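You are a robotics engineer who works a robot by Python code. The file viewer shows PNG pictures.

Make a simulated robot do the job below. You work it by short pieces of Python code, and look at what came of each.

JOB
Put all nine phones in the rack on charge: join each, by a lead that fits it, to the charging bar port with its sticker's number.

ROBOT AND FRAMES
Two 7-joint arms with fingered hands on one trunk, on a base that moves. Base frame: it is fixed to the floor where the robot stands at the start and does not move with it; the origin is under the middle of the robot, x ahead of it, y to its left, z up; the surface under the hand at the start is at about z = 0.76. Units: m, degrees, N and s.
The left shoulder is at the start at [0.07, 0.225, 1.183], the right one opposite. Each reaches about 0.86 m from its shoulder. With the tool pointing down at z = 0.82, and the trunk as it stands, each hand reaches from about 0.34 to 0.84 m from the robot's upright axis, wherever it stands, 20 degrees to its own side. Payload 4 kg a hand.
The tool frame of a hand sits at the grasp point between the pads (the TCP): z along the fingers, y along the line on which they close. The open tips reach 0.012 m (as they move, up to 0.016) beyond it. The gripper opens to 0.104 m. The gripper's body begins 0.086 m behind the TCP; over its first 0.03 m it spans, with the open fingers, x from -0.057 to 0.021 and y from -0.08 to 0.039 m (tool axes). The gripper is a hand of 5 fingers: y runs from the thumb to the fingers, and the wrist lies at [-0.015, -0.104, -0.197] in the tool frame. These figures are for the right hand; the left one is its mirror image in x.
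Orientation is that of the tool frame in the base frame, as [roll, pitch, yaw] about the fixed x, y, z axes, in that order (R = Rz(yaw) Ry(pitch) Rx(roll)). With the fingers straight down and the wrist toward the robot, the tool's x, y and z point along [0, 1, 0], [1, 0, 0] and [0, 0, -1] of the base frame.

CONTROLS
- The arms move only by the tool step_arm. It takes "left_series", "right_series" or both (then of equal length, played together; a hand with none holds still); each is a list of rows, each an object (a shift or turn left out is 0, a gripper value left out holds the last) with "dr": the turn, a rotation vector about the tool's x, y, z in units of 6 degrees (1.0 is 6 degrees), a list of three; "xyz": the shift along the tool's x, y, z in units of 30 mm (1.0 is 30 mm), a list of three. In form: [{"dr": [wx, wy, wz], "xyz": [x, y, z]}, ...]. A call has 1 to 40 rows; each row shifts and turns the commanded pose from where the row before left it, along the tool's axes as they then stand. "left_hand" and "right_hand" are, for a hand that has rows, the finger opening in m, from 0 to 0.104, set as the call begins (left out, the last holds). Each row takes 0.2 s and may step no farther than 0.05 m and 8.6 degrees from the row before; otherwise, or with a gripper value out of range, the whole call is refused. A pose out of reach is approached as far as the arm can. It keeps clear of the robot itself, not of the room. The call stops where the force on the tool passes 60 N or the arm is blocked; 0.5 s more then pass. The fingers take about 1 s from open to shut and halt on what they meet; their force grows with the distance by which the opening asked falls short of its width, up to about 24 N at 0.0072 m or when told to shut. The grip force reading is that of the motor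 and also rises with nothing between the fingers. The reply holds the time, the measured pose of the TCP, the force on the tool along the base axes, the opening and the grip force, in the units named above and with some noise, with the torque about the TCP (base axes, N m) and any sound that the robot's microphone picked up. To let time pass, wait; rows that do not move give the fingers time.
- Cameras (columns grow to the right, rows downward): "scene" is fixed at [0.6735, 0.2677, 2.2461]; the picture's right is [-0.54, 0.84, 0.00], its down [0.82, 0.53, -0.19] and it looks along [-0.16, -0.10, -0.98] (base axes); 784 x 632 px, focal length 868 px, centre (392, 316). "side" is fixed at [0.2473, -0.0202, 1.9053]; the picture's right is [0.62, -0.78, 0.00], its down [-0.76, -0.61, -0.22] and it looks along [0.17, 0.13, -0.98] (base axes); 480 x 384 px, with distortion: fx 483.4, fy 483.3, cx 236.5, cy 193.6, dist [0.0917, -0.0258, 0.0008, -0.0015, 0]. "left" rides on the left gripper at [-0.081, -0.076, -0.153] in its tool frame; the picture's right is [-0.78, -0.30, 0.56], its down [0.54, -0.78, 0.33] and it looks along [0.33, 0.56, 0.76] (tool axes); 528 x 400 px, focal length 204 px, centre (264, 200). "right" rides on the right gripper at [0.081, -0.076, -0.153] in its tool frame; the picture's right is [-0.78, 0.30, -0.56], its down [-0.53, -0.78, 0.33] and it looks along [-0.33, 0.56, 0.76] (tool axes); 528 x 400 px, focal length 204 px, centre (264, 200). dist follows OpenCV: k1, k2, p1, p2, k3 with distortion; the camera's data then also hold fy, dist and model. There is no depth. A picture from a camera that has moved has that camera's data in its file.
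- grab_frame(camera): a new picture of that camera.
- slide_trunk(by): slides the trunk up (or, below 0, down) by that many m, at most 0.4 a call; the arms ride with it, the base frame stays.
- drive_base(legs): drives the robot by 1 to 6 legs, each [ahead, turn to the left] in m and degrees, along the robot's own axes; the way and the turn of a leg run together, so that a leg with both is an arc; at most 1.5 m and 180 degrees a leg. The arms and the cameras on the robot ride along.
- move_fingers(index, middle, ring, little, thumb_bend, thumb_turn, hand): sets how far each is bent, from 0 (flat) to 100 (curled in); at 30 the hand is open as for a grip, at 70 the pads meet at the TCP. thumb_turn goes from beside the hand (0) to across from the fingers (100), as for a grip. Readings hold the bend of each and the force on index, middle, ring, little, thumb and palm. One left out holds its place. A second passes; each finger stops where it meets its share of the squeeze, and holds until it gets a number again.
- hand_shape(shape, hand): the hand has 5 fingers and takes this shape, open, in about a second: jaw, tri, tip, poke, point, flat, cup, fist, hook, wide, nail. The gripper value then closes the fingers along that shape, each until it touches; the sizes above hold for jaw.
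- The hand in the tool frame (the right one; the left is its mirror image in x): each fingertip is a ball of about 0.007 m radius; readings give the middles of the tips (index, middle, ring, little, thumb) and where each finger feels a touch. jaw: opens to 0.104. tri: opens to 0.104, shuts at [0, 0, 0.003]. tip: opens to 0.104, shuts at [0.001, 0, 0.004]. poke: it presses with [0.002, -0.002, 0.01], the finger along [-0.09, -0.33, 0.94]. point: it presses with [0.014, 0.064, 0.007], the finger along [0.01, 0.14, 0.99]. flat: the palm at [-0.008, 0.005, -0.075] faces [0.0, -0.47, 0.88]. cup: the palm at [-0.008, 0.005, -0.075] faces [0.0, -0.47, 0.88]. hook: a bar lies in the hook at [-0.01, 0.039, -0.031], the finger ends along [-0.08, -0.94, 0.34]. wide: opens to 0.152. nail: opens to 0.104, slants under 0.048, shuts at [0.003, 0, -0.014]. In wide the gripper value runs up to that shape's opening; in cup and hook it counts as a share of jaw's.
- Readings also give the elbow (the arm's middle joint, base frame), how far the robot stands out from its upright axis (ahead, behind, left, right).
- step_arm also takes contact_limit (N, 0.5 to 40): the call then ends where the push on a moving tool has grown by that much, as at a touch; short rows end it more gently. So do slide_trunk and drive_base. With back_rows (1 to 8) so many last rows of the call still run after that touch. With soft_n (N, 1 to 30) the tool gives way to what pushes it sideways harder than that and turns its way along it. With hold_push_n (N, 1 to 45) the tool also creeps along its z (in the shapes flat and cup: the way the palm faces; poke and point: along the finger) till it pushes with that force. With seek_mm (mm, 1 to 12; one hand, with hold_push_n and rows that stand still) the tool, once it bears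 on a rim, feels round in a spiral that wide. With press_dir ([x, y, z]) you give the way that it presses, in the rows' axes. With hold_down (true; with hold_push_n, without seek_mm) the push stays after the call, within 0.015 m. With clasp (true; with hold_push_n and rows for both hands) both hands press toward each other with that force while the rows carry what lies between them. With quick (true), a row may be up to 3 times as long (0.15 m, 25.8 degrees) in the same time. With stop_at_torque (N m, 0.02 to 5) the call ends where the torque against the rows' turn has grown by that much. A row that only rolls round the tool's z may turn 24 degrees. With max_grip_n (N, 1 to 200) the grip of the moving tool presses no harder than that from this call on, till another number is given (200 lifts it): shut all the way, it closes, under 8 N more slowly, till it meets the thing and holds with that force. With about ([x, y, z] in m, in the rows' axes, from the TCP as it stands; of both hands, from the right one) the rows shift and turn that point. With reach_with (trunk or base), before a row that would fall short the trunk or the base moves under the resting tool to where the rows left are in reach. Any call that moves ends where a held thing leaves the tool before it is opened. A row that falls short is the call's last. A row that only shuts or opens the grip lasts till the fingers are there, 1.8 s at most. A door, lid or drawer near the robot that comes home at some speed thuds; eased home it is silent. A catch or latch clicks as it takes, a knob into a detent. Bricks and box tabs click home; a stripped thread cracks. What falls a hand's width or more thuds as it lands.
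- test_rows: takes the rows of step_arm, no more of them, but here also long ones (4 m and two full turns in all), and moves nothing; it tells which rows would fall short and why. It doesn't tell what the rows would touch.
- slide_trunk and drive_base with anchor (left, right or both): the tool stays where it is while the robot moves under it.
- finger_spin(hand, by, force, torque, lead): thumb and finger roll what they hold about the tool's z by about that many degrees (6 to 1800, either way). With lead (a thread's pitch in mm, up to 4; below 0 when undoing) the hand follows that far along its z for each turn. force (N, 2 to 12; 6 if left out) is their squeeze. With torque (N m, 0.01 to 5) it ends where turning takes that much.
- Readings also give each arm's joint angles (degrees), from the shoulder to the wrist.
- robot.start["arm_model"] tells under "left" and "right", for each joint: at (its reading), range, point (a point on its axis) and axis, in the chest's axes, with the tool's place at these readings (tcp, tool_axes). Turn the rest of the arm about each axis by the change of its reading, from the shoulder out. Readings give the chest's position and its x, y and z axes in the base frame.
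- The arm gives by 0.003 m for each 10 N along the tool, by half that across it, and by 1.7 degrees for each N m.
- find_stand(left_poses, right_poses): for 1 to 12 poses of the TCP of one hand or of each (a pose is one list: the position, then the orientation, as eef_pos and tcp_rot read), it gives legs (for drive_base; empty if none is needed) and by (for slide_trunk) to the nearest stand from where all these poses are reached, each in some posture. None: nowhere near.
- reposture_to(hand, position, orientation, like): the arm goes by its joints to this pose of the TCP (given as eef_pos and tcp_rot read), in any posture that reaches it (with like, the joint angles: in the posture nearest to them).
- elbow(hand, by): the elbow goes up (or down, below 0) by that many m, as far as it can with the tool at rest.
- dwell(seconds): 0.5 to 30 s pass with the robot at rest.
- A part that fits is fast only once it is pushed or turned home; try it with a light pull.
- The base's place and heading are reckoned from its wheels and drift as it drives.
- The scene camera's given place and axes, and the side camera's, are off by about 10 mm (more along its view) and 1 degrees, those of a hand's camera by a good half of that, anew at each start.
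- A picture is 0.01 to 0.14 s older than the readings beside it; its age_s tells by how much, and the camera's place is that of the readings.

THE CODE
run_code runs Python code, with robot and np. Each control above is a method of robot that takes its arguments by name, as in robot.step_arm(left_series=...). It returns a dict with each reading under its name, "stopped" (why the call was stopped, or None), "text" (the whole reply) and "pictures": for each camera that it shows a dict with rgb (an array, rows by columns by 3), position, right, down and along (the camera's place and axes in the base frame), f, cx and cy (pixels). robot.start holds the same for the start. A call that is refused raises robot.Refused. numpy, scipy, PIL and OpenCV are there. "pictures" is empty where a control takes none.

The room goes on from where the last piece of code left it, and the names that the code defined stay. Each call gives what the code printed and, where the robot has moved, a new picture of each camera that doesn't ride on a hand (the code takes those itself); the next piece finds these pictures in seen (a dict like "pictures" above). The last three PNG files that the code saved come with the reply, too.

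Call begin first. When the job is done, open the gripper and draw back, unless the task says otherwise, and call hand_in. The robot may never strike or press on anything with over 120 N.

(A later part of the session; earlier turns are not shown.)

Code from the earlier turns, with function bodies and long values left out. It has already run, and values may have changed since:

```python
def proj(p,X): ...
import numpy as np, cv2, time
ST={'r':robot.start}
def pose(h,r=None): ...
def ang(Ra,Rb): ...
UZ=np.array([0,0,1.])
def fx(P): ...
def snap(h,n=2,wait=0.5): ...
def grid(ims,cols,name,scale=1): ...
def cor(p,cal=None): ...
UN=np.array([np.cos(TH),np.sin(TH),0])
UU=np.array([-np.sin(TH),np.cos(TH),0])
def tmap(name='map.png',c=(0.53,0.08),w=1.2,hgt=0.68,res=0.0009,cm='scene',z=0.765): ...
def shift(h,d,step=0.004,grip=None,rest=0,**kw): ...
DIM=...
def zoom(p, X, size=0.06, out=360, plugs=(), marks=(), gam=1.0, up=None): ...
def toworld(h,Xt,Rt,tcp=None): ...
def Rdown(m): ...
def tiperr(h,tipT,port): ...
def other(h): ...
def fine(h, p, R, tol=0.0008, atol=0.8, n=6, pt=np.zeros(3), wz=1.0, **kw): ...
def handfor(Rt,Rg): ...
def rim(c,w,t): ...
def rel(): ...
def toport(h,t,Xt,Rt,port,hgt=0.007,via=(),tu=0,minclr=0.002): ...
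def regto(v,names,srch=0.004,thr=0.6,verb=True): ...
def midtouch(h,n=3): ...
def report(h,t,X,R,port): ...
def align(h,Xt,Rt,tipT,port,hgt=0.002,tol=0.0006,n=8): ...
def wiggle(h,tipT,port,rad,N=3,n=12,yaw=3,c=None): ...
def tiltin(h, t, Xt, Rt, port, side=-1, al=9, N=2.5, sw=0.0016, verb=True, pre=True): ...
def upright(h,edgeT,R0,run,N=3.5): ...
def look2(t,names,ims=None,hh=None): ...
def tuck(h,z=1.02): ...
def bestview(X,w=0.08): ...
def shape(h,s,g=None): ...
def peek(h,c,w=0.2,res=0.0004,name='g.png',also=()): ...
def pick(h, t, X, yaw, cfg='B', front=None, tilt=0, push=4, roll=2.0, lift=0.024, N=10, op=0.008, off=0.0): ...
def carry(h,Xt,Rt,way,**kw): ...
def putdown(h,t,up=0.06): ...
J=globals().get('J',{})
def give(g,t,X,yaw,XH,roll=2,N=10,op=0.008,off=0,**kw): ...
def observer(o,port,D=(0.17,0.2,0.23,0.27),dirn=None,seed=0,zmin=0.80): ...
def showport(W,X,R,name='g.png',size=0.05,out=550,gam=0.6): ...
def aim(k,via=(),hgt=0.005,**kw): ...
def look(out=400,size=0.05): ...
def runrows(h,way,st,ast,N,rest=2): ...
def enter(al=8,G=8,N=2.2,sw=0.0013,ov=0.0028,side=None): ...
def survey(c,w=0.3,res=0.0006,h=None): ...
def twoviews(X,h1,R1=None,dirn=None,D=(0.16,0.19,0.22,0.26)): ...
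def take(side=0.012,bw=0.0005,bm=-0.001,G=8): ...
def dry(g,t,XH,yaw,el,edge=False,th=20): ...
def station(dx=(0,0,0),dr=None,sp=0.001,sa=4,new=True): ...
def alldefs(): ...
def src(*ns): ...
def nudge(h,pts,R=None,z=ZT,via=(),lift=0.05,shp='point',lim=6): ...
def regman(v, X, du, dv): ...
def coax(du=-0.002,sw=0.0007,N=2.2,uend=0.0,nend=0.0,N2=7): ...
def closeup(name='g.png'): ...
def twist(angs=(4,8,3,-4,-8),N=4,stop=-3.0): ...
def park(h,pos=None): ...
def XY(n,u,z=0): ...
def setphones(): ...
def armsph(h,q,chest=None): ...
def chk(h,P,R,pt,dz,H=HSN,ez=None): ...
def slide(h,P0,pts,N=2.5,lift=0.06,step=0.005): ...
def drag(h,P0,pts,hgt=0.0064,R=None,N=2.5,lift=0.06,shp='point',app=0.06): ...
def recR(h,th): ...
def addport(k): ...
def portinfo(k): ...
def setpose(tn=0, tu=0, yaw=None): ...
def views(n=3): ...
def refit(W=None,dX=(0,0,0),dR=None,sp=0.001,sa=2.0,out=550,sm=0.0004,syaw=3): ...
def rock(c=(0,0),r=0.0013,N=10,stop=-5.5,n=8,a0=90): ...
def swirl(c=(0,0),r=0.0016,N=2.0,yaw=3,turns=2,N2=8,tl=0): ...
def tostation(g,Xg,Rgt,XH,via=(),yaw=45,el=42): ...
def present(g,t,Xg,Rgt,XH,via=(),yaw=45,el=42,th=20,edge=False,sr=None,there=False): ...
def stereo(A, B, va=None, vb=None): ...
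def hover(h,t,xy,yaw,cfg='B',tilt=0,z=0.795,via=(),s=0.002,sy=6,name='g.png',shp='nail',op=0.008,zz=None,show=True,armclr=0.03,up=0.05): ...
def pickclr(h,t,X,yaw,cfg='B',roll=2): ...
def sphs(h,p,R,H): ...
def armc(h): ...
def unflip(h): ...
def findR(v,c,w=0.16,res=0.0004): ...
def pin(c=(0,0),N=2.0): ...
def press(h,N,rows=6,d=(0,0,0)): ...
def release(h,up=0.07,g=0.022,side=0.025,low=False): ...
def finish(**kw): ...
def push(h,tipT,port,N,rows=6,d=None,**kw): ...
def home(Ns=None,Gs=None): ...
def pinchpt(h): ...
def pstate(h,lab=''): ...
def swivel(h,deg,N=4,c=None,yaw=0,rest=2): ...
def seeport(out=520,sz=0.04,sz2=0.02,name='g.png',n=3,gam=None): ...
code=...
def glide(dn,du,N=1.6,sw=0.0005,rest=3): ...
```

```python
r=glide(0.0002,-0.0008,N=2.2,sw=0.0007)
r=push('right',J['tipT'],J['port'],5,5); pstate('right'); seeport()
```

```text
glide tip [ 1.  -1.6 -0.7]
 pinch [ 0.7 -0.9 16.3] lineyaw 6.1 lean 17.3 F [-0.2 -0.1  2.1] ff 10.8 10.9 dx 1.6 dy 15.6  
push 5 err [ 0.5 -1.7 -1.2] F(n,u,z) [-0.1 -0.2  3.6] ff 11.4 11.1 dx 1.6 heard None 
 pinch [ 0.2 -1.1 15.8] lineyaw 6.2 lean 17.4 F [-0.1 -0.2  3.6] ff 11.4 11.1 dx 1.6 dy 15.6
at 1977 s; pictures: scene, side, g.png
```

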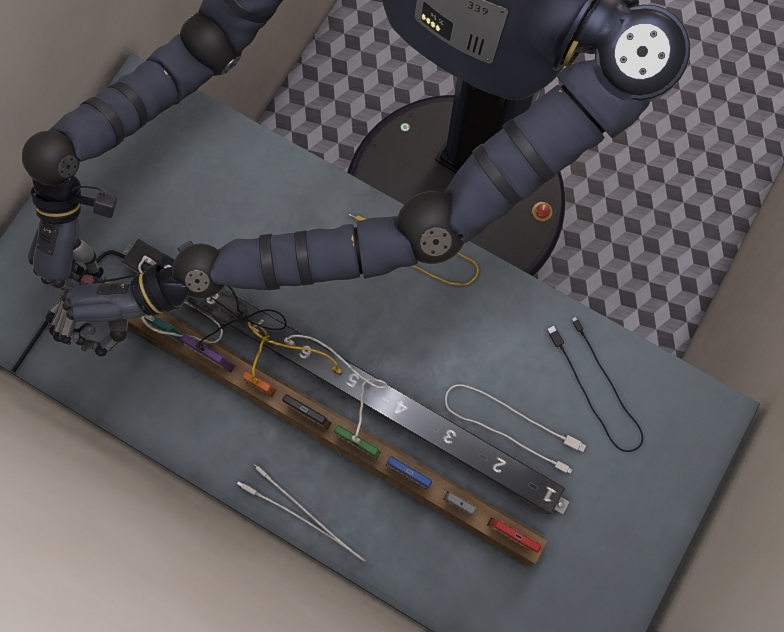

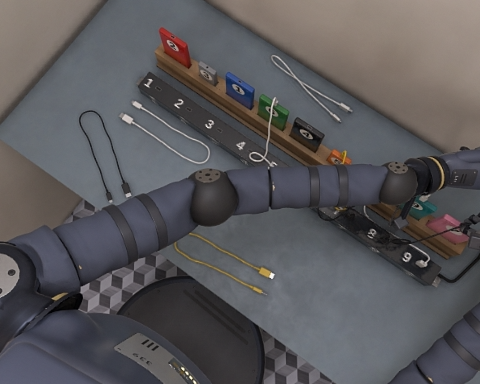

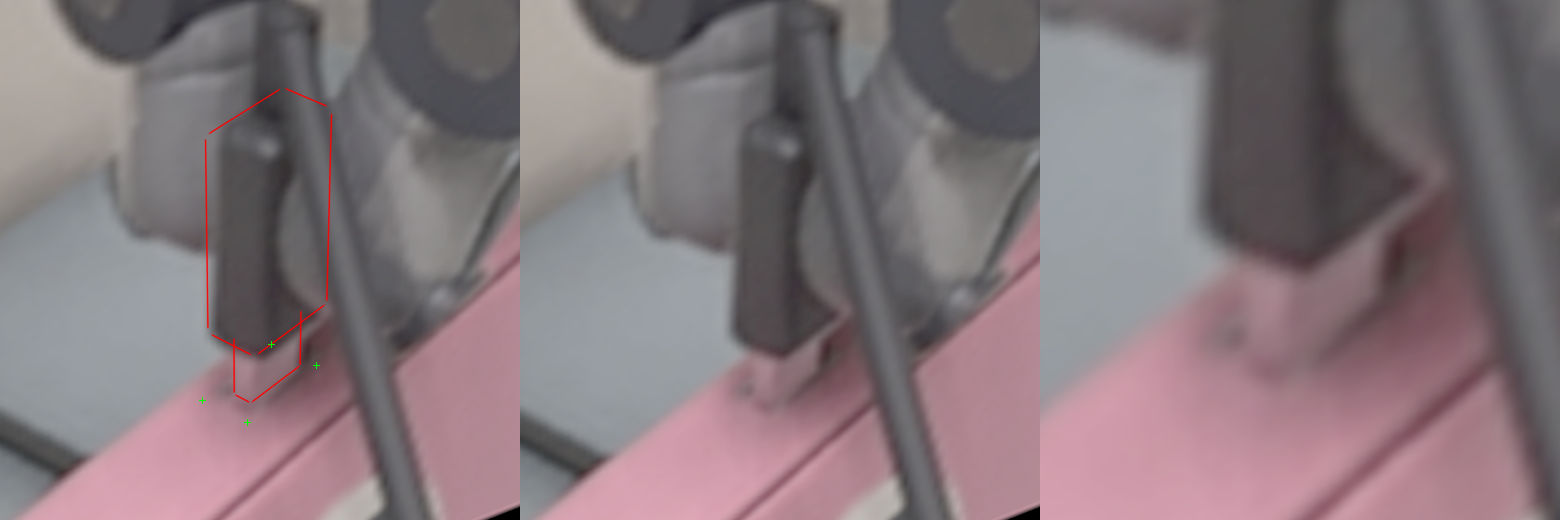

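```python
code='''
def seat(Ns=(8,10.5,13),lim=0.0052,sz=0.04):
    h=J['rec']; ims=[]; ok=False; gm=0.55 if J['t']=='M' else 0.8
    for N in Ns:
        r=push(h,J['tipT'],J['port'],N,7); pstate(h,N)
        T=np.array(r[h+'_fingertips']); ims.append(zoom(cor(snap(other(h),1,0)),J['port']+UZ*0.010,sz,380,gam=gm)); ok='snap' in str(r.get('heard'))
        if r.get('heard') or r['stopped'] or abs(T[0,0]-T[4,0])>lim: break
    if not r['stopped']: r=push(h,J['tipT'],J['port'],2,8); pstate(h)
    ims.append(zoom(cor(snap(other(h),3,0)),J['port']+UZ*0.010,sz,380,gam=gm)); grid(ims,len(ims),'g.png'); print('SNAPPED' if ok else 'no snap'); return ok
'''
open('lib64.py','a').write(code); exec(code)
r=swivel('right',0,3.5,c=(-0.0005,0.0004),yaw=-6,rest=3)
ok=seat((7,10))
```

```text
swivel pinch [-1.7 -1.3 15.2] lineyaw 0.3 lean 17.2 F [ 0.3 -0.4  4.3] ff 11.3 11.0 dx 1.6 dy 15.6  
push 7 err [ 0.3 -3.  -2.3] F(n,u,z) [-0.1 -0.8  5.9] ff 11.7 11.7 dx 1.6 heard None 
7 pinch [-0.1 -2.3 14.7] lineyaw 0.2 lean 17.2 F [-0.1 -0.8  5.9] ff 11.7 11.7 dx 1.6 dy 15.6  
push 10 err [ 0.4 -3.  -2.8] F(n,u,z) [-0.2 -1.5  9.1] ff 11.9 12.3 dx 1.4 heard None 
10 pinch [ 0.5 -2.4 14.7] lineyaw 1.2 lean 17.2 F [-0.2 -1.5  9.1] ff 11.9 12.3 dx 1.4 dy 14.7  
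push 2 err [-0.3 -0.3 -0.8] F(n,u,z) [ 0.  -0.4  4.1] ff 11.1 10.9 dx 1.4 heard None 
 pinch [-0.1  0.2 16.7] lineyaw 1.3 lean 17.2 F [ 0.  -0.4  4.1] ff 11.1 10.9 dx 1.4 dy 14.7  
no snap
at 1984 s; pictures: scene, side, g.png
```

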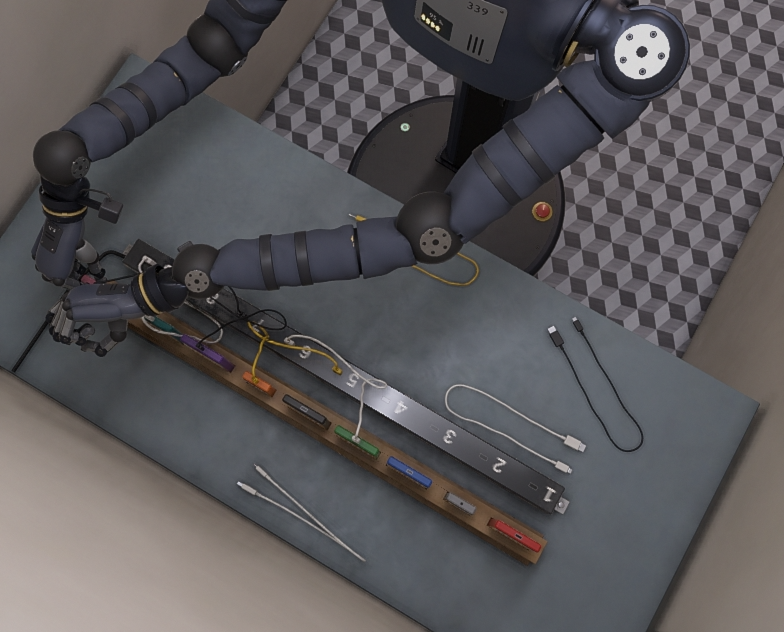

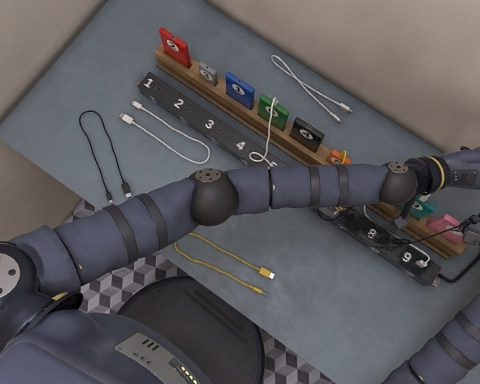

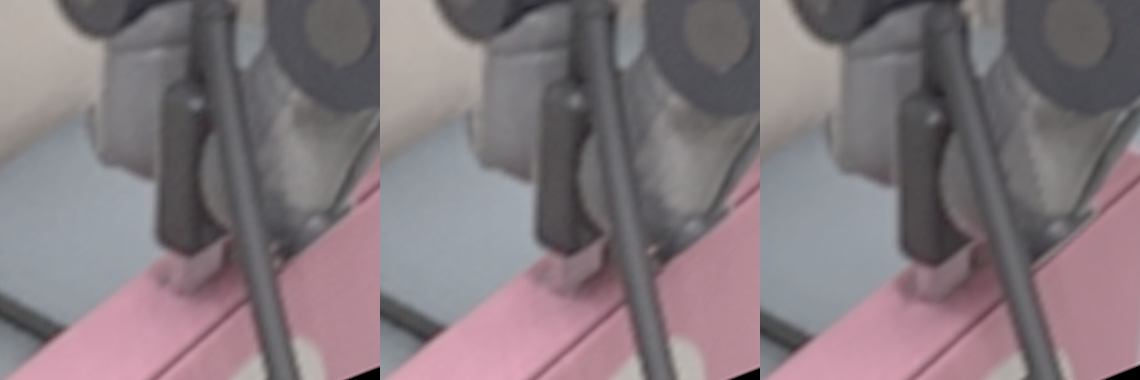

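```python
code='''
def pinerr(h):
    p,R=pose(h); return (fx(p+R@pinchpt(h))-fx(J['port']))[0]
def seat(Ns=(7,9,10.5,10.5,12),c=(0,0),lim=0.0052,sz=0.04,ff=None,gain=0.8,G=None):
    h=J['rec']; ims=[]; ok=False; gm=0.55 if J['t']=='M' else 0.8; N0=4
    ff=np.array(ff if ff is not None else ((0,0.00035) if h=='right' else (0,0)))
    for k,N in enumerate(Ns):
        cc=np.array(c[k] if np.ndim(c)==2 else c)/1000; e=(cc-pinerr(h)[:2])*gain+ff*(N-N0); N0=N
        r=push(h,J['tipT'],J['port'],N,6,d=UN*e[0]+UU*e[1],**(dict(max_grip_n=G[k]) if G and G[k] else {})); pstate(h,N)
        T=np.array(r[h+'_fingertips']); ims.append(zoom(cor(snap(other(h),1,0)),J['port']+UZ*0.010,sz,300,gam=gm)); ok='snap' in str(r.get('heard'))
        if r.get('heard') or r['stopped'] or abs(T[0,0]-T[4,0])>lim: break
    if not r['stopped']: e=-ff*(N0-3); r=push(h,J['tipT'],J['port'],2,8,d=UN*e[0]+UU*e[1]); pstate(h)
    ims.append(zoom(cor(snap(other(h),3,0)),J['port']+UZ*0.010,sz,300,gam=gm)); grid(ims,min(len(ims),5),'g.png'); print('SNAPPED' if ok else 'no snap'); return ok
'''
open('lib64.py','a').write(code); exec(code)
ok=seat((7,9,10.5,11.5),c=(-0.7,0.5))
```

```text
push 7 err [-0.5 -0.1 -3.2] F(n,u,z) [ 0.3 -1.2  6.3] ff 11.7 11.4 dx 1.4 heard None 
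7 pinch [-0.4  0.4 14.3] lineyaw 1.2 lean 17.2 F [ 0.3 -1.2  6.3] ff 11.7 11.4 dx 1.4 dy 14.7  
push 9 err [-0.5  0.2 -3.5] F(n,u,z) [ 0.2 -1.7  8.8] ff 12.0 11.9 dx 1.8 heard None 
9 pinch [-0.8  0.6 13.8] lineyaw 1.9 lean 17.1 F [ 0.2 -1.7  8.8] ff 12.0 11.9 dx 1.8 dy 15.4  
push 10.5 err [-0.4  1.4 -2.8] F(n,u,z) [ 0.3 -1.9 10.1] ff 12.2 11.9 dx 1.8 heard None 
10.5 pinch [-0.8  1.9 14.5] lineyaw 1.9 lean 17.0 F [ 0.3 -1.9 10.1] ff 12.2 11.9 dx 1.8 dy 15.4  
push 11.5 err [-0.2  0.6 -2.4] F(n,u,z) [ 0.2 -2.2 11.5] ff 12.4 12.3 dx 1.7 heard None 
11.5 pinch [-0.6  1.  15. ] lineyaw 1.7 lean 17.2 F [ 0.2 -2.2 11.5] ff 12.4 12.3 dx 1.7 dy 15.5  
push 2 err [-2.5 -2.9 -2.1] F(n,u,z) [0.2 0.5 2.1] ff 11.0 10.9 dx 1.7 heard None 
 pinch [-2.8 -2.4 15.3] lineyaw 1.7 lean 17.1 F [0.2 0.5 2.1] ff 11.0 10.9 dx 1.7 dy 15.5  
no snap
at 1994 s; pictures: scene, side, g.png
```

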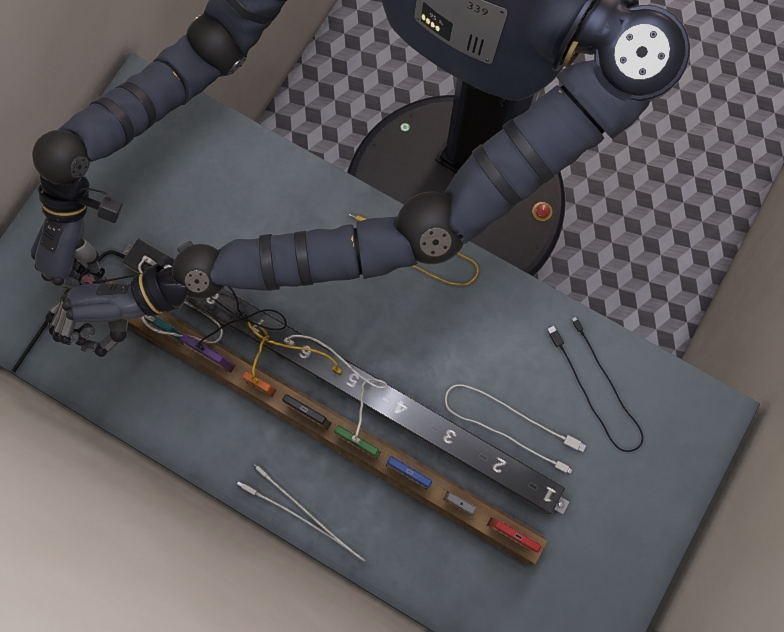

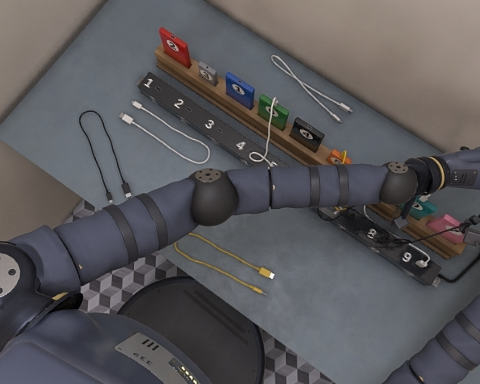

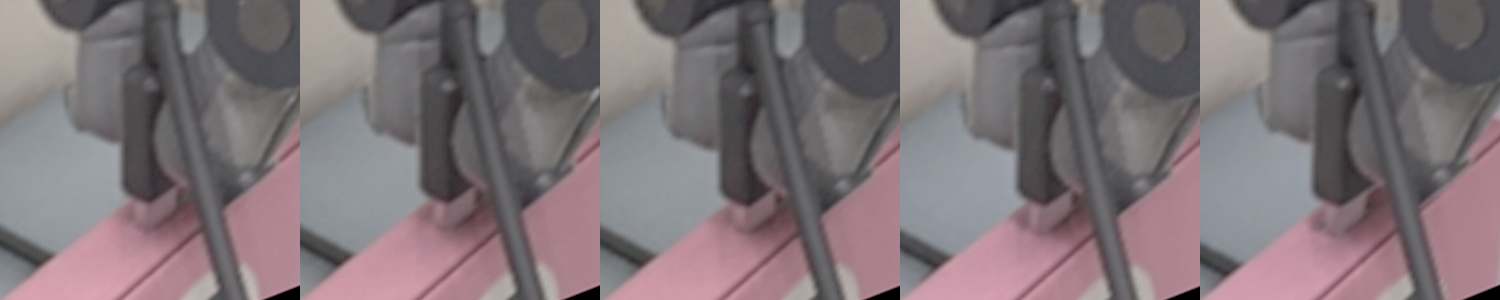

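```python
v0=cor(snap('left',5,0.5))
r=shift('right',UZ*0.005,0.002); pstate('right')
v1=cor(snap('left',5,0.5))
def enh(q,g=1.8):
    im=q['rgb'].astype(float); m=im.mean((0,1)); q=dict(q); q['rgb']=np.clip((im-m)*g+m,0,255).astype(np.uint8); return q
grid([enh(zoom(v,J['port']+UZ*0.004,0.024,700,gam=0.8)) for v in (v0,v1)],2,'g.png')
print(v0['position']-v1['position'])
```

```text
pinch [-0.8 -1.9 19.9] lineyaw 2.9 lean 17.1 F [0.1 0.3 0.2] ff 10.7 10.7 dx 2.3 dy 15.8  
[-0.0001  0.0001  0.0001]
at 1996 s; pictures: scene, side, g.png
```

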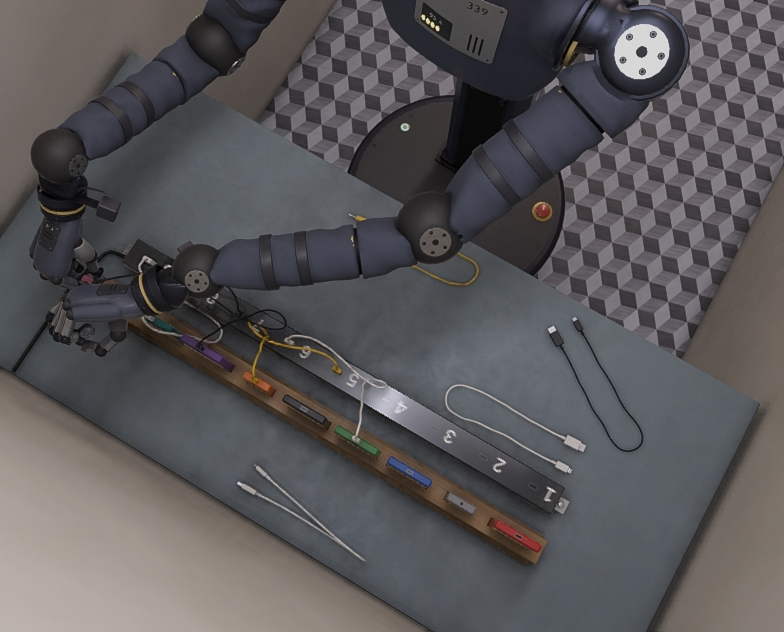

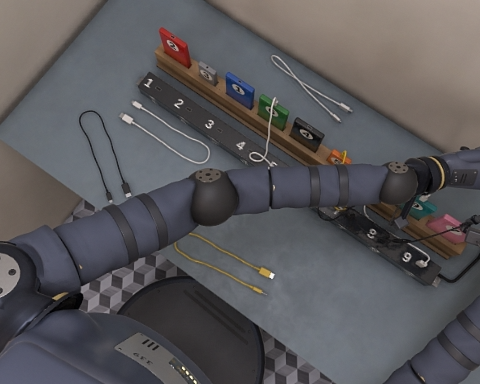

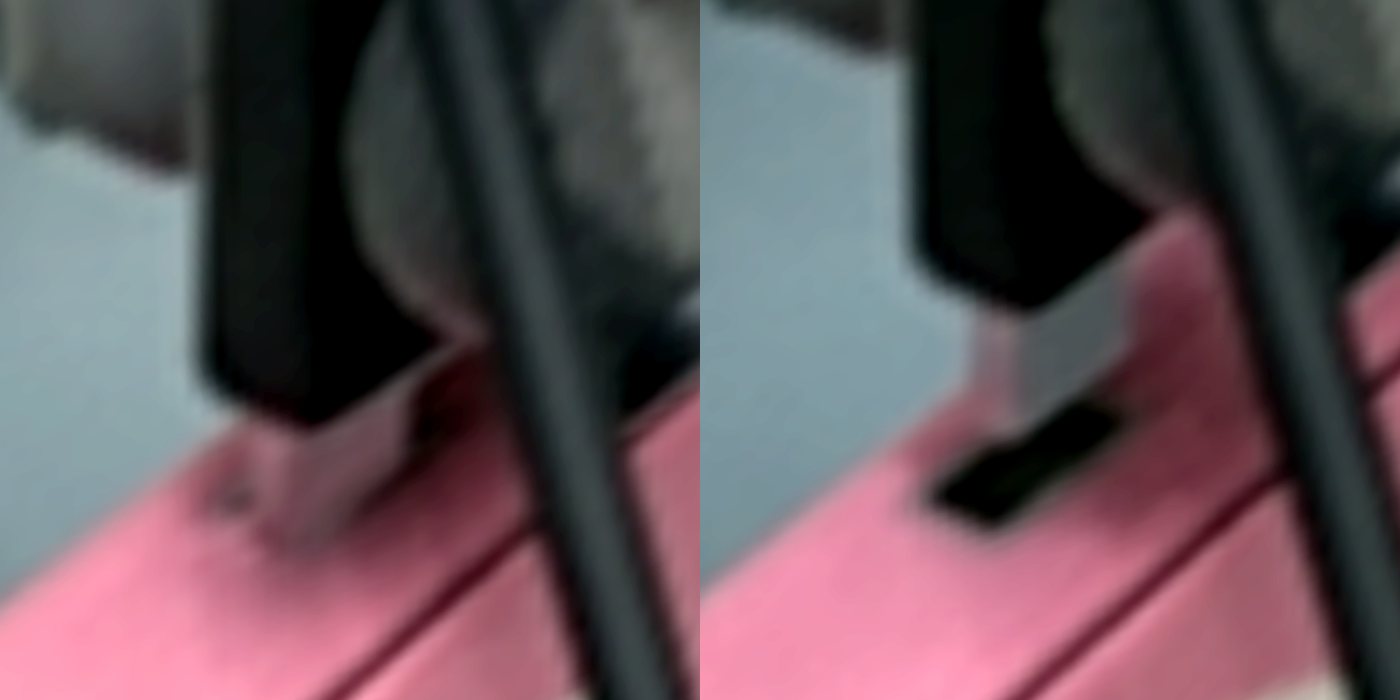

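```python
code='''
def enh(q,g=1.5):
    im=q['rgb'].astype(float); m=im.mean((0,1)); q=dict(q); q['rgb']=np.clip((im-m)*g+m,0,255).astype(np.uint8); return q
def onplane(q,px,z):
    d=q['along']+q['right']*(px[0]-q['cx'])/q['f']+q['down']*(px[1]-q['cy'])/q['f']; return q['position']+d*(z-q['position'][2])/d[2]
def nu(P): return ((fx(P)-fx(J['port']))[0]*1000).round(1)
def tipview(marks=(),name='g.png',n=4):
    v=cor(snap(other(J['rec']),n,0)); J['v']=v; q=enh(zoom(v,J['port']+UZ*0.004,0.024,700,gam=0.8),1.3); q2=enh(zoom(v,J['port']+UZ*0.004,0.024,700,gam=0.8),1.3)
    if len(marks): cv2.polylines(q2['rgb'],[np.array([proj(q2,M) for M in marks]).round().astype(np.int32)],True,(0,255,0),1)
    grid([q,q2],2,name); J['q']=q; return q
'''
open('lib64.py','a').write(code); exec(code)
q=zoom(v1,J['port']+UZ*0.004,0.024,700)
SL=[onplane(q,px,J['port'][2]) for px in ((225,500),(293,530),(425,425),(372,397))]
print([nu(P) for P in SL],nu(np.mean(SL,0)))
refit()
X,R=toworld('right',J['Xt'],J['Rt'])
```

```text
[array([1.5, 5.2, 0. ]), array([-1.4,  5.1,  0. ]), array([-1.6, -2.3,  0. ]), array([ 0.9, -2.5,  0. ])] [-0.1  1.4  0. ]
reg [array([0., 0., 0.]), array([-0.3, -0.2, -0.1])]
t 1996.7 touch-ball idx [-0.5 -4.1 -0.7] th [ 1.1  6.  -0.6] centres apart 16.0 mid touch [0.6 0.  4.4] N 10.8
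tilt n -0.1 u 1.3 yaw -7.4 tip err [ 0.1 -0.3  1.8] centre-pinch (a,w,m) [2.3 1.1 0.7]
fit moved [0.8 1.5 0. ] [-0.6  0.4  1.2] tips [0.0015 0.007  0.0055] [-0.0008 -0.0088  0.0048] 10.7
at 1997 s; pictures: scene, side, g.png
```

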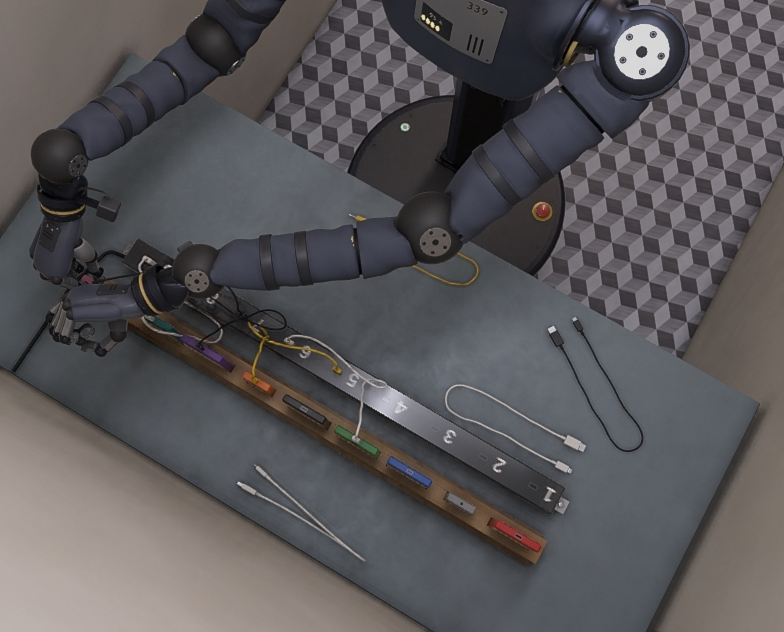

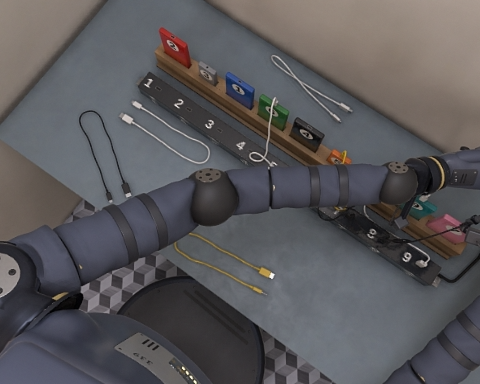

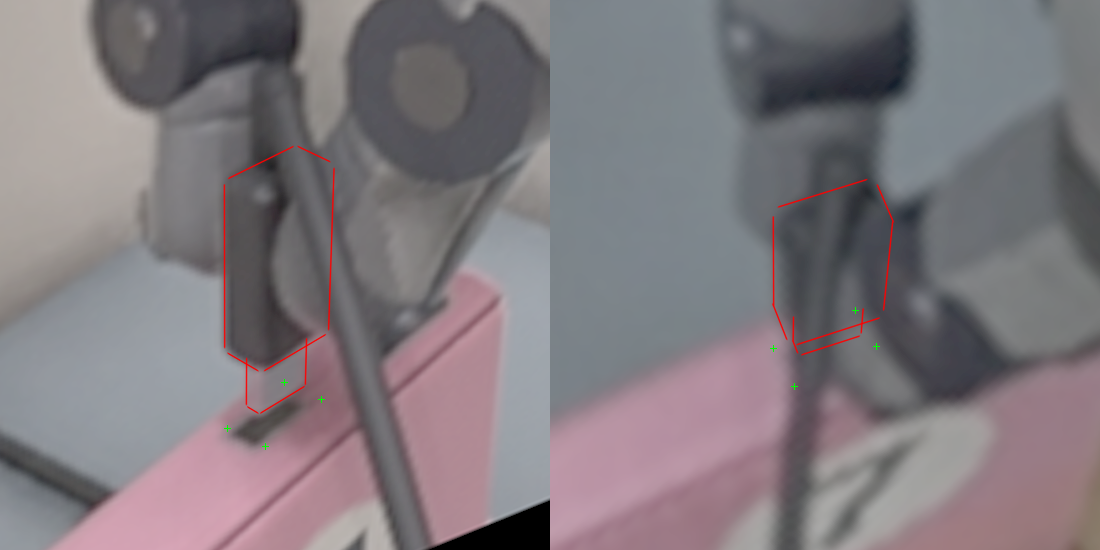

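```python
h='right'
X,R=toworld(h,J['Xt'],J['Rt'])
J['Xt'],J['Rt'],J['tipT']=report(h,'M',X+UN*-0.0011+UZ*0.002,R,J['port'])
setpose(0,0.5,-5.5)
R0=handfor(J['Rt'],Rdown(UN*np.sign(J['Rt'][1,2])))
print(ang(R0,pose(h)[1]))
fine(h,J['port']+UZ*0.003,R0,0.0005,0.8,pt=J['tipT'],wz=0.25,n=6); print(tiperr(h,J['tipT'],J['port']))
fine(h,J['port']+UZ*0.0005,R0,0.0005,0.8,pt=J['tipT'],wz=0.5,n=4); print(tiperr(h,J['tipT'],J['port'])); pstate(h)
q=tipview(SL)
```

```text
tilt n -0.1 u 1.3 yaw -7.4 tip err [-1.  -0.3  3.8] centre-pinch (a,w,m) [ 0.3  1.  -0.4]
tilt n -0.0 u 0.5 yaw -5.5 tip err [-1.  -0.3  3.8] centre-pinch (a,w,m) [ 0.3  1.2 -0.4]
5.5224558419088
[-0.2  0.5  3. ]
[-0.7  1.7 -1.2]
 pinch [-0.1 -0.1 15.1] lineyaw 12.4 lean 17.0 F [ 0.4 -0.9  1.6] ff 10.9 10.8 dx 2.9 dy 15.2
at 2002 s; pictures: scene, side, g.png
```

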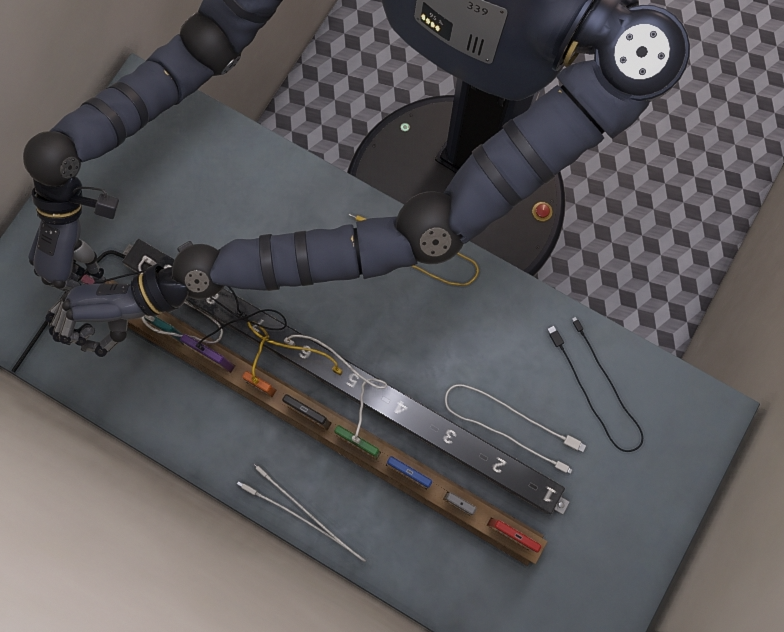

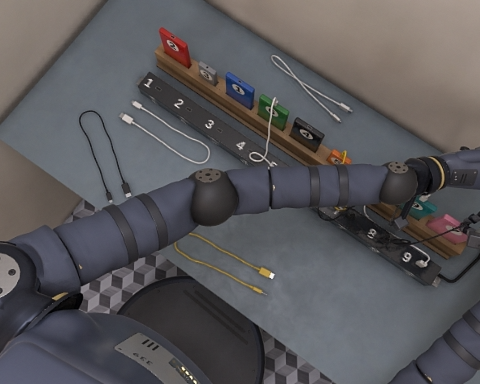

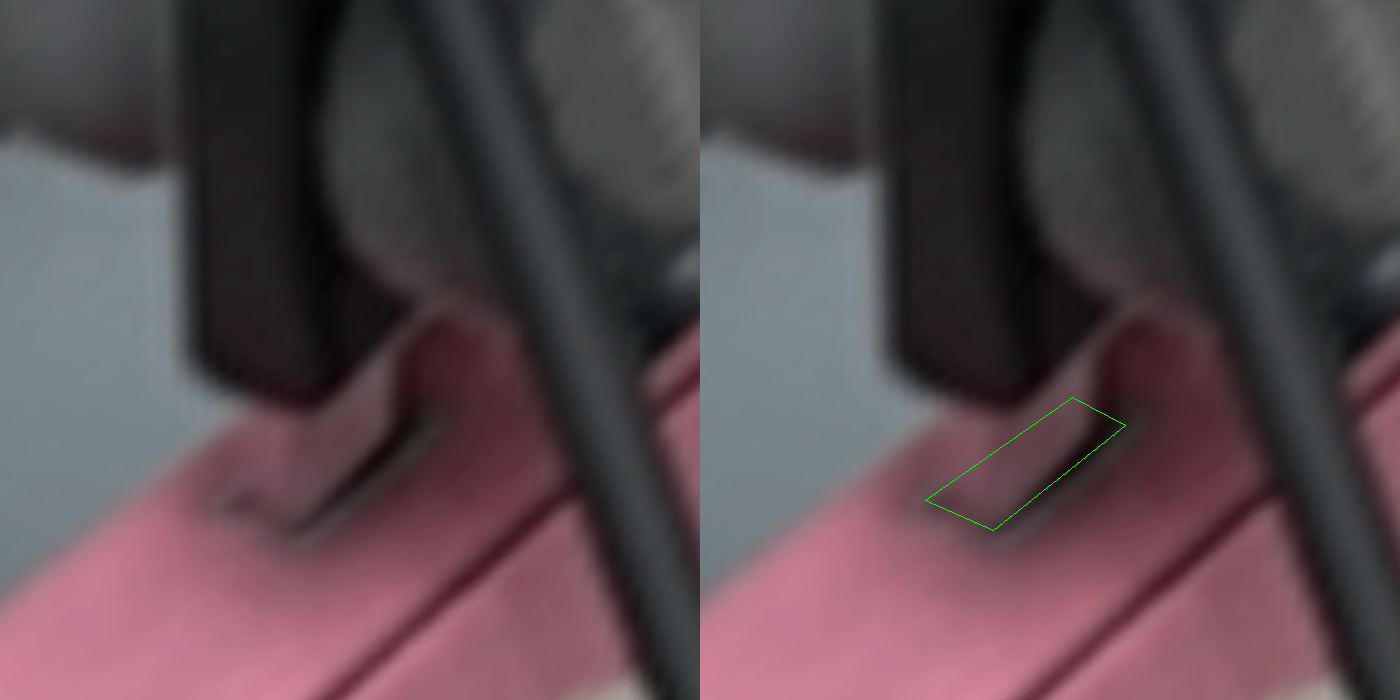

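```python
r=swivel('right',0,2.5,c=(-0.0004,-0.001),yaw=-3.5,rest=4)
r=push('right',J['tipT'],J['port'],4.5,5); pstate('right')
q=tipview(SL)
```

```text
swivel pinch [ 0.2 -1.7 15.9] lineyaw 8.7 lean 16.9 F [0.1 0.3 2.5] ff 10.9 11.2 dx 2.9 dy 15.2  
push 4.5 err [ 0.6 -1.6 -0.7] F(n,u,z) [-0.  -0.   3.5] ff 11.3 11.3 dx 2.9 heard None 
 pinch [ 1.1 -3.4 15.6] lineyaw 8.6 lean 17.0 F [-0.  -0.   3.5] ff 11.3 11.3 dx 2.9 dy 15.2
at 2005 s; pictures: scene, side, g.png
```

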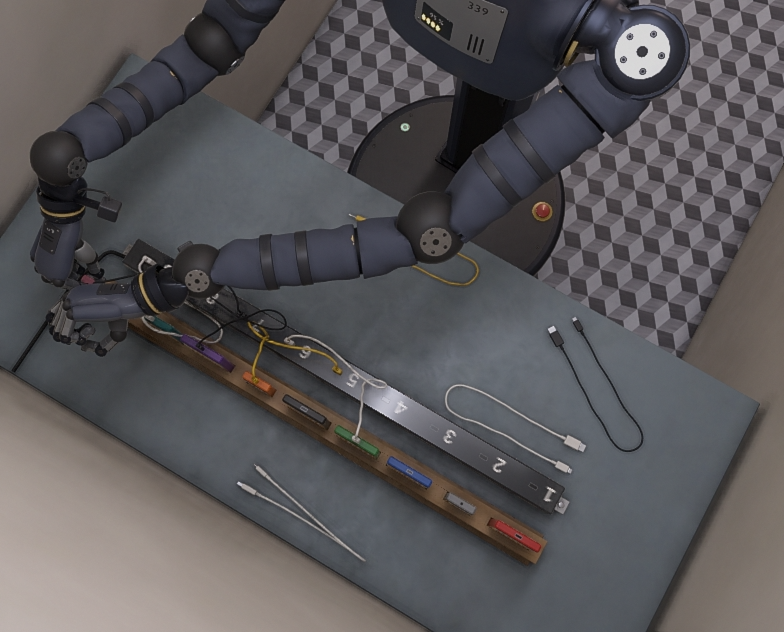

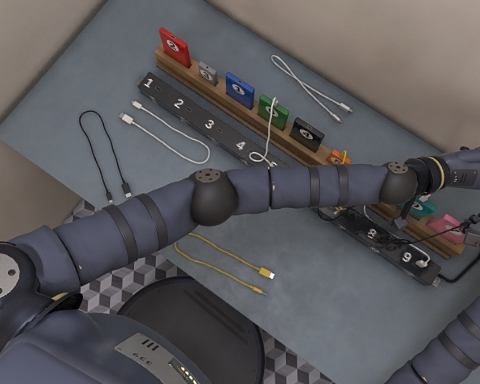

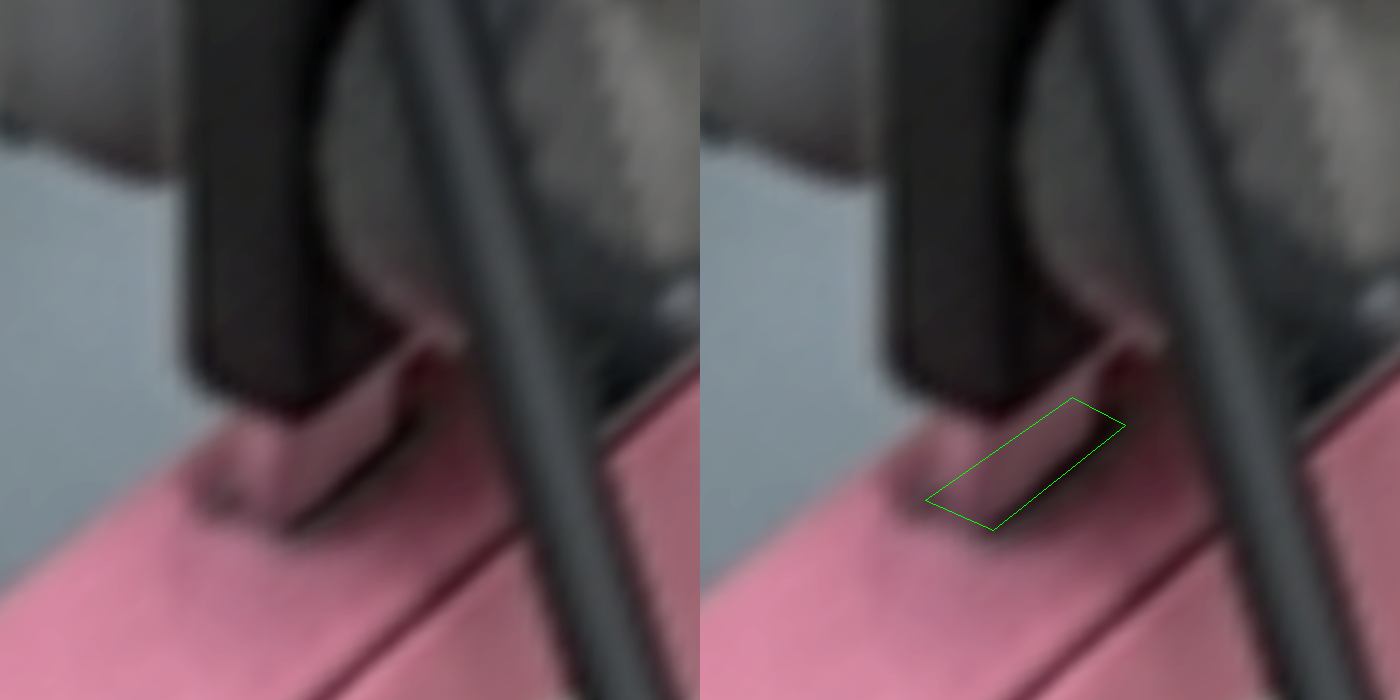

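```python
ok=seat((7,9,10.5,11.5),c=(-0.8,-1.3),ff=(0,0.00025))
```

```text
push 7 err [-1.9  0.8 -1.6] F(n,u,z) [ 0.1 -1.4  6.8] ff 11.6 11.2 dx 2.9 heard None 
7 pinch [-1.5 -0.9 14.7] lineyaw 8.6 lean 16.9 F [ 0.1 -1.4  6.8] ff 11.6 11.2 dx 2.9 dy 15.2  
push 9 err [-1.4  0.8 -2. ] F(n,u,z) [ 0.4 -1.3  8.5] ff 11.9 11.5 dx 2.9 heard None 
9 pinch [-1.  -1.  14.3] lineyaw 8.6 lean 16.9 F [ 0.4 -1.3  8.5] ff 11.9 11.5 dx 2.9 dy 15.2  
push 10.5 err [ 0.5  0.3 -3.9] F(n,u,z) [ 0.2 -1.7  9.3] ff 11.9 11.6 dx 2.9 heard None 
10.5 pinch [ 1.  -1.5 12.4] lineyaw 8.6 lean 16.9 F [ 0.2 -1.7  9.3] ff 11.9 11.6 dx 2.9 dy 15.2  
push 11.5 err [-3.   2.  -6.6] F(n,u,z) [ 0.7 -1.8 10.3] ff 12.6 11.4 dx 2.9 heard snap 
11.5 pinch [-2.6  0.2  9.7] lineyaw 8.6 lean 16.9 F [ 0.7 -1.8 10.3] ff 12.6 11.4 dx 2.9 dy 15.2 snap 
push 2 err [-1.9 -0.1 -7. ] F(n,u,z) [0.6 0.4 2. ] ff 11.1 10.9 dx 2.9 heard None 
 pinch [-1.4 -1.9  9.3] lineyaw 8.7 lean 16.9 F [0.6 0.4 2. ] ff 11.1 10.9 dx 2.9 dy 15.2  
SNAPPED
at 2016 s; pictures: scene, side, g.png
```

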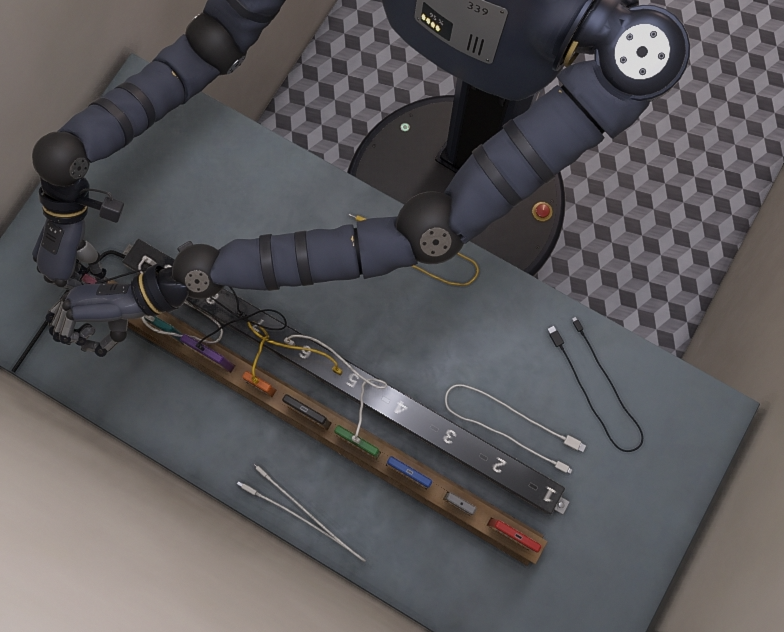

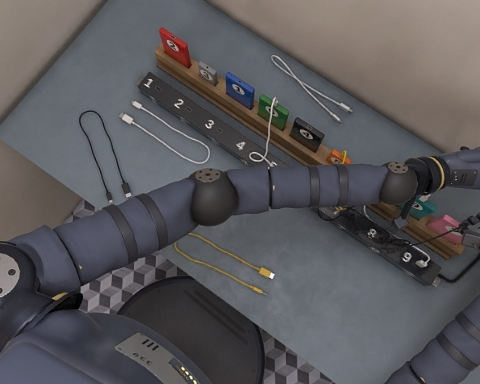

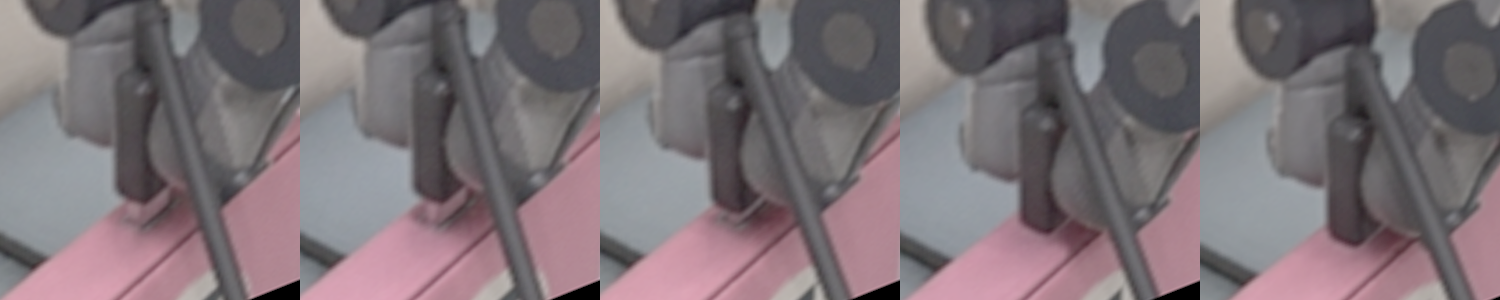

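```python
finish(low=True)
grid([J.pop('last')],1,'g1.png'); p=tmap()
```

```text
released None [0.4, 0.0, -0.4] [0.1, 0.1, 0.1, 0.0, 0.0, 0.0] None
at 2032 s; pictures: scene, side, g1.png, map.png
```

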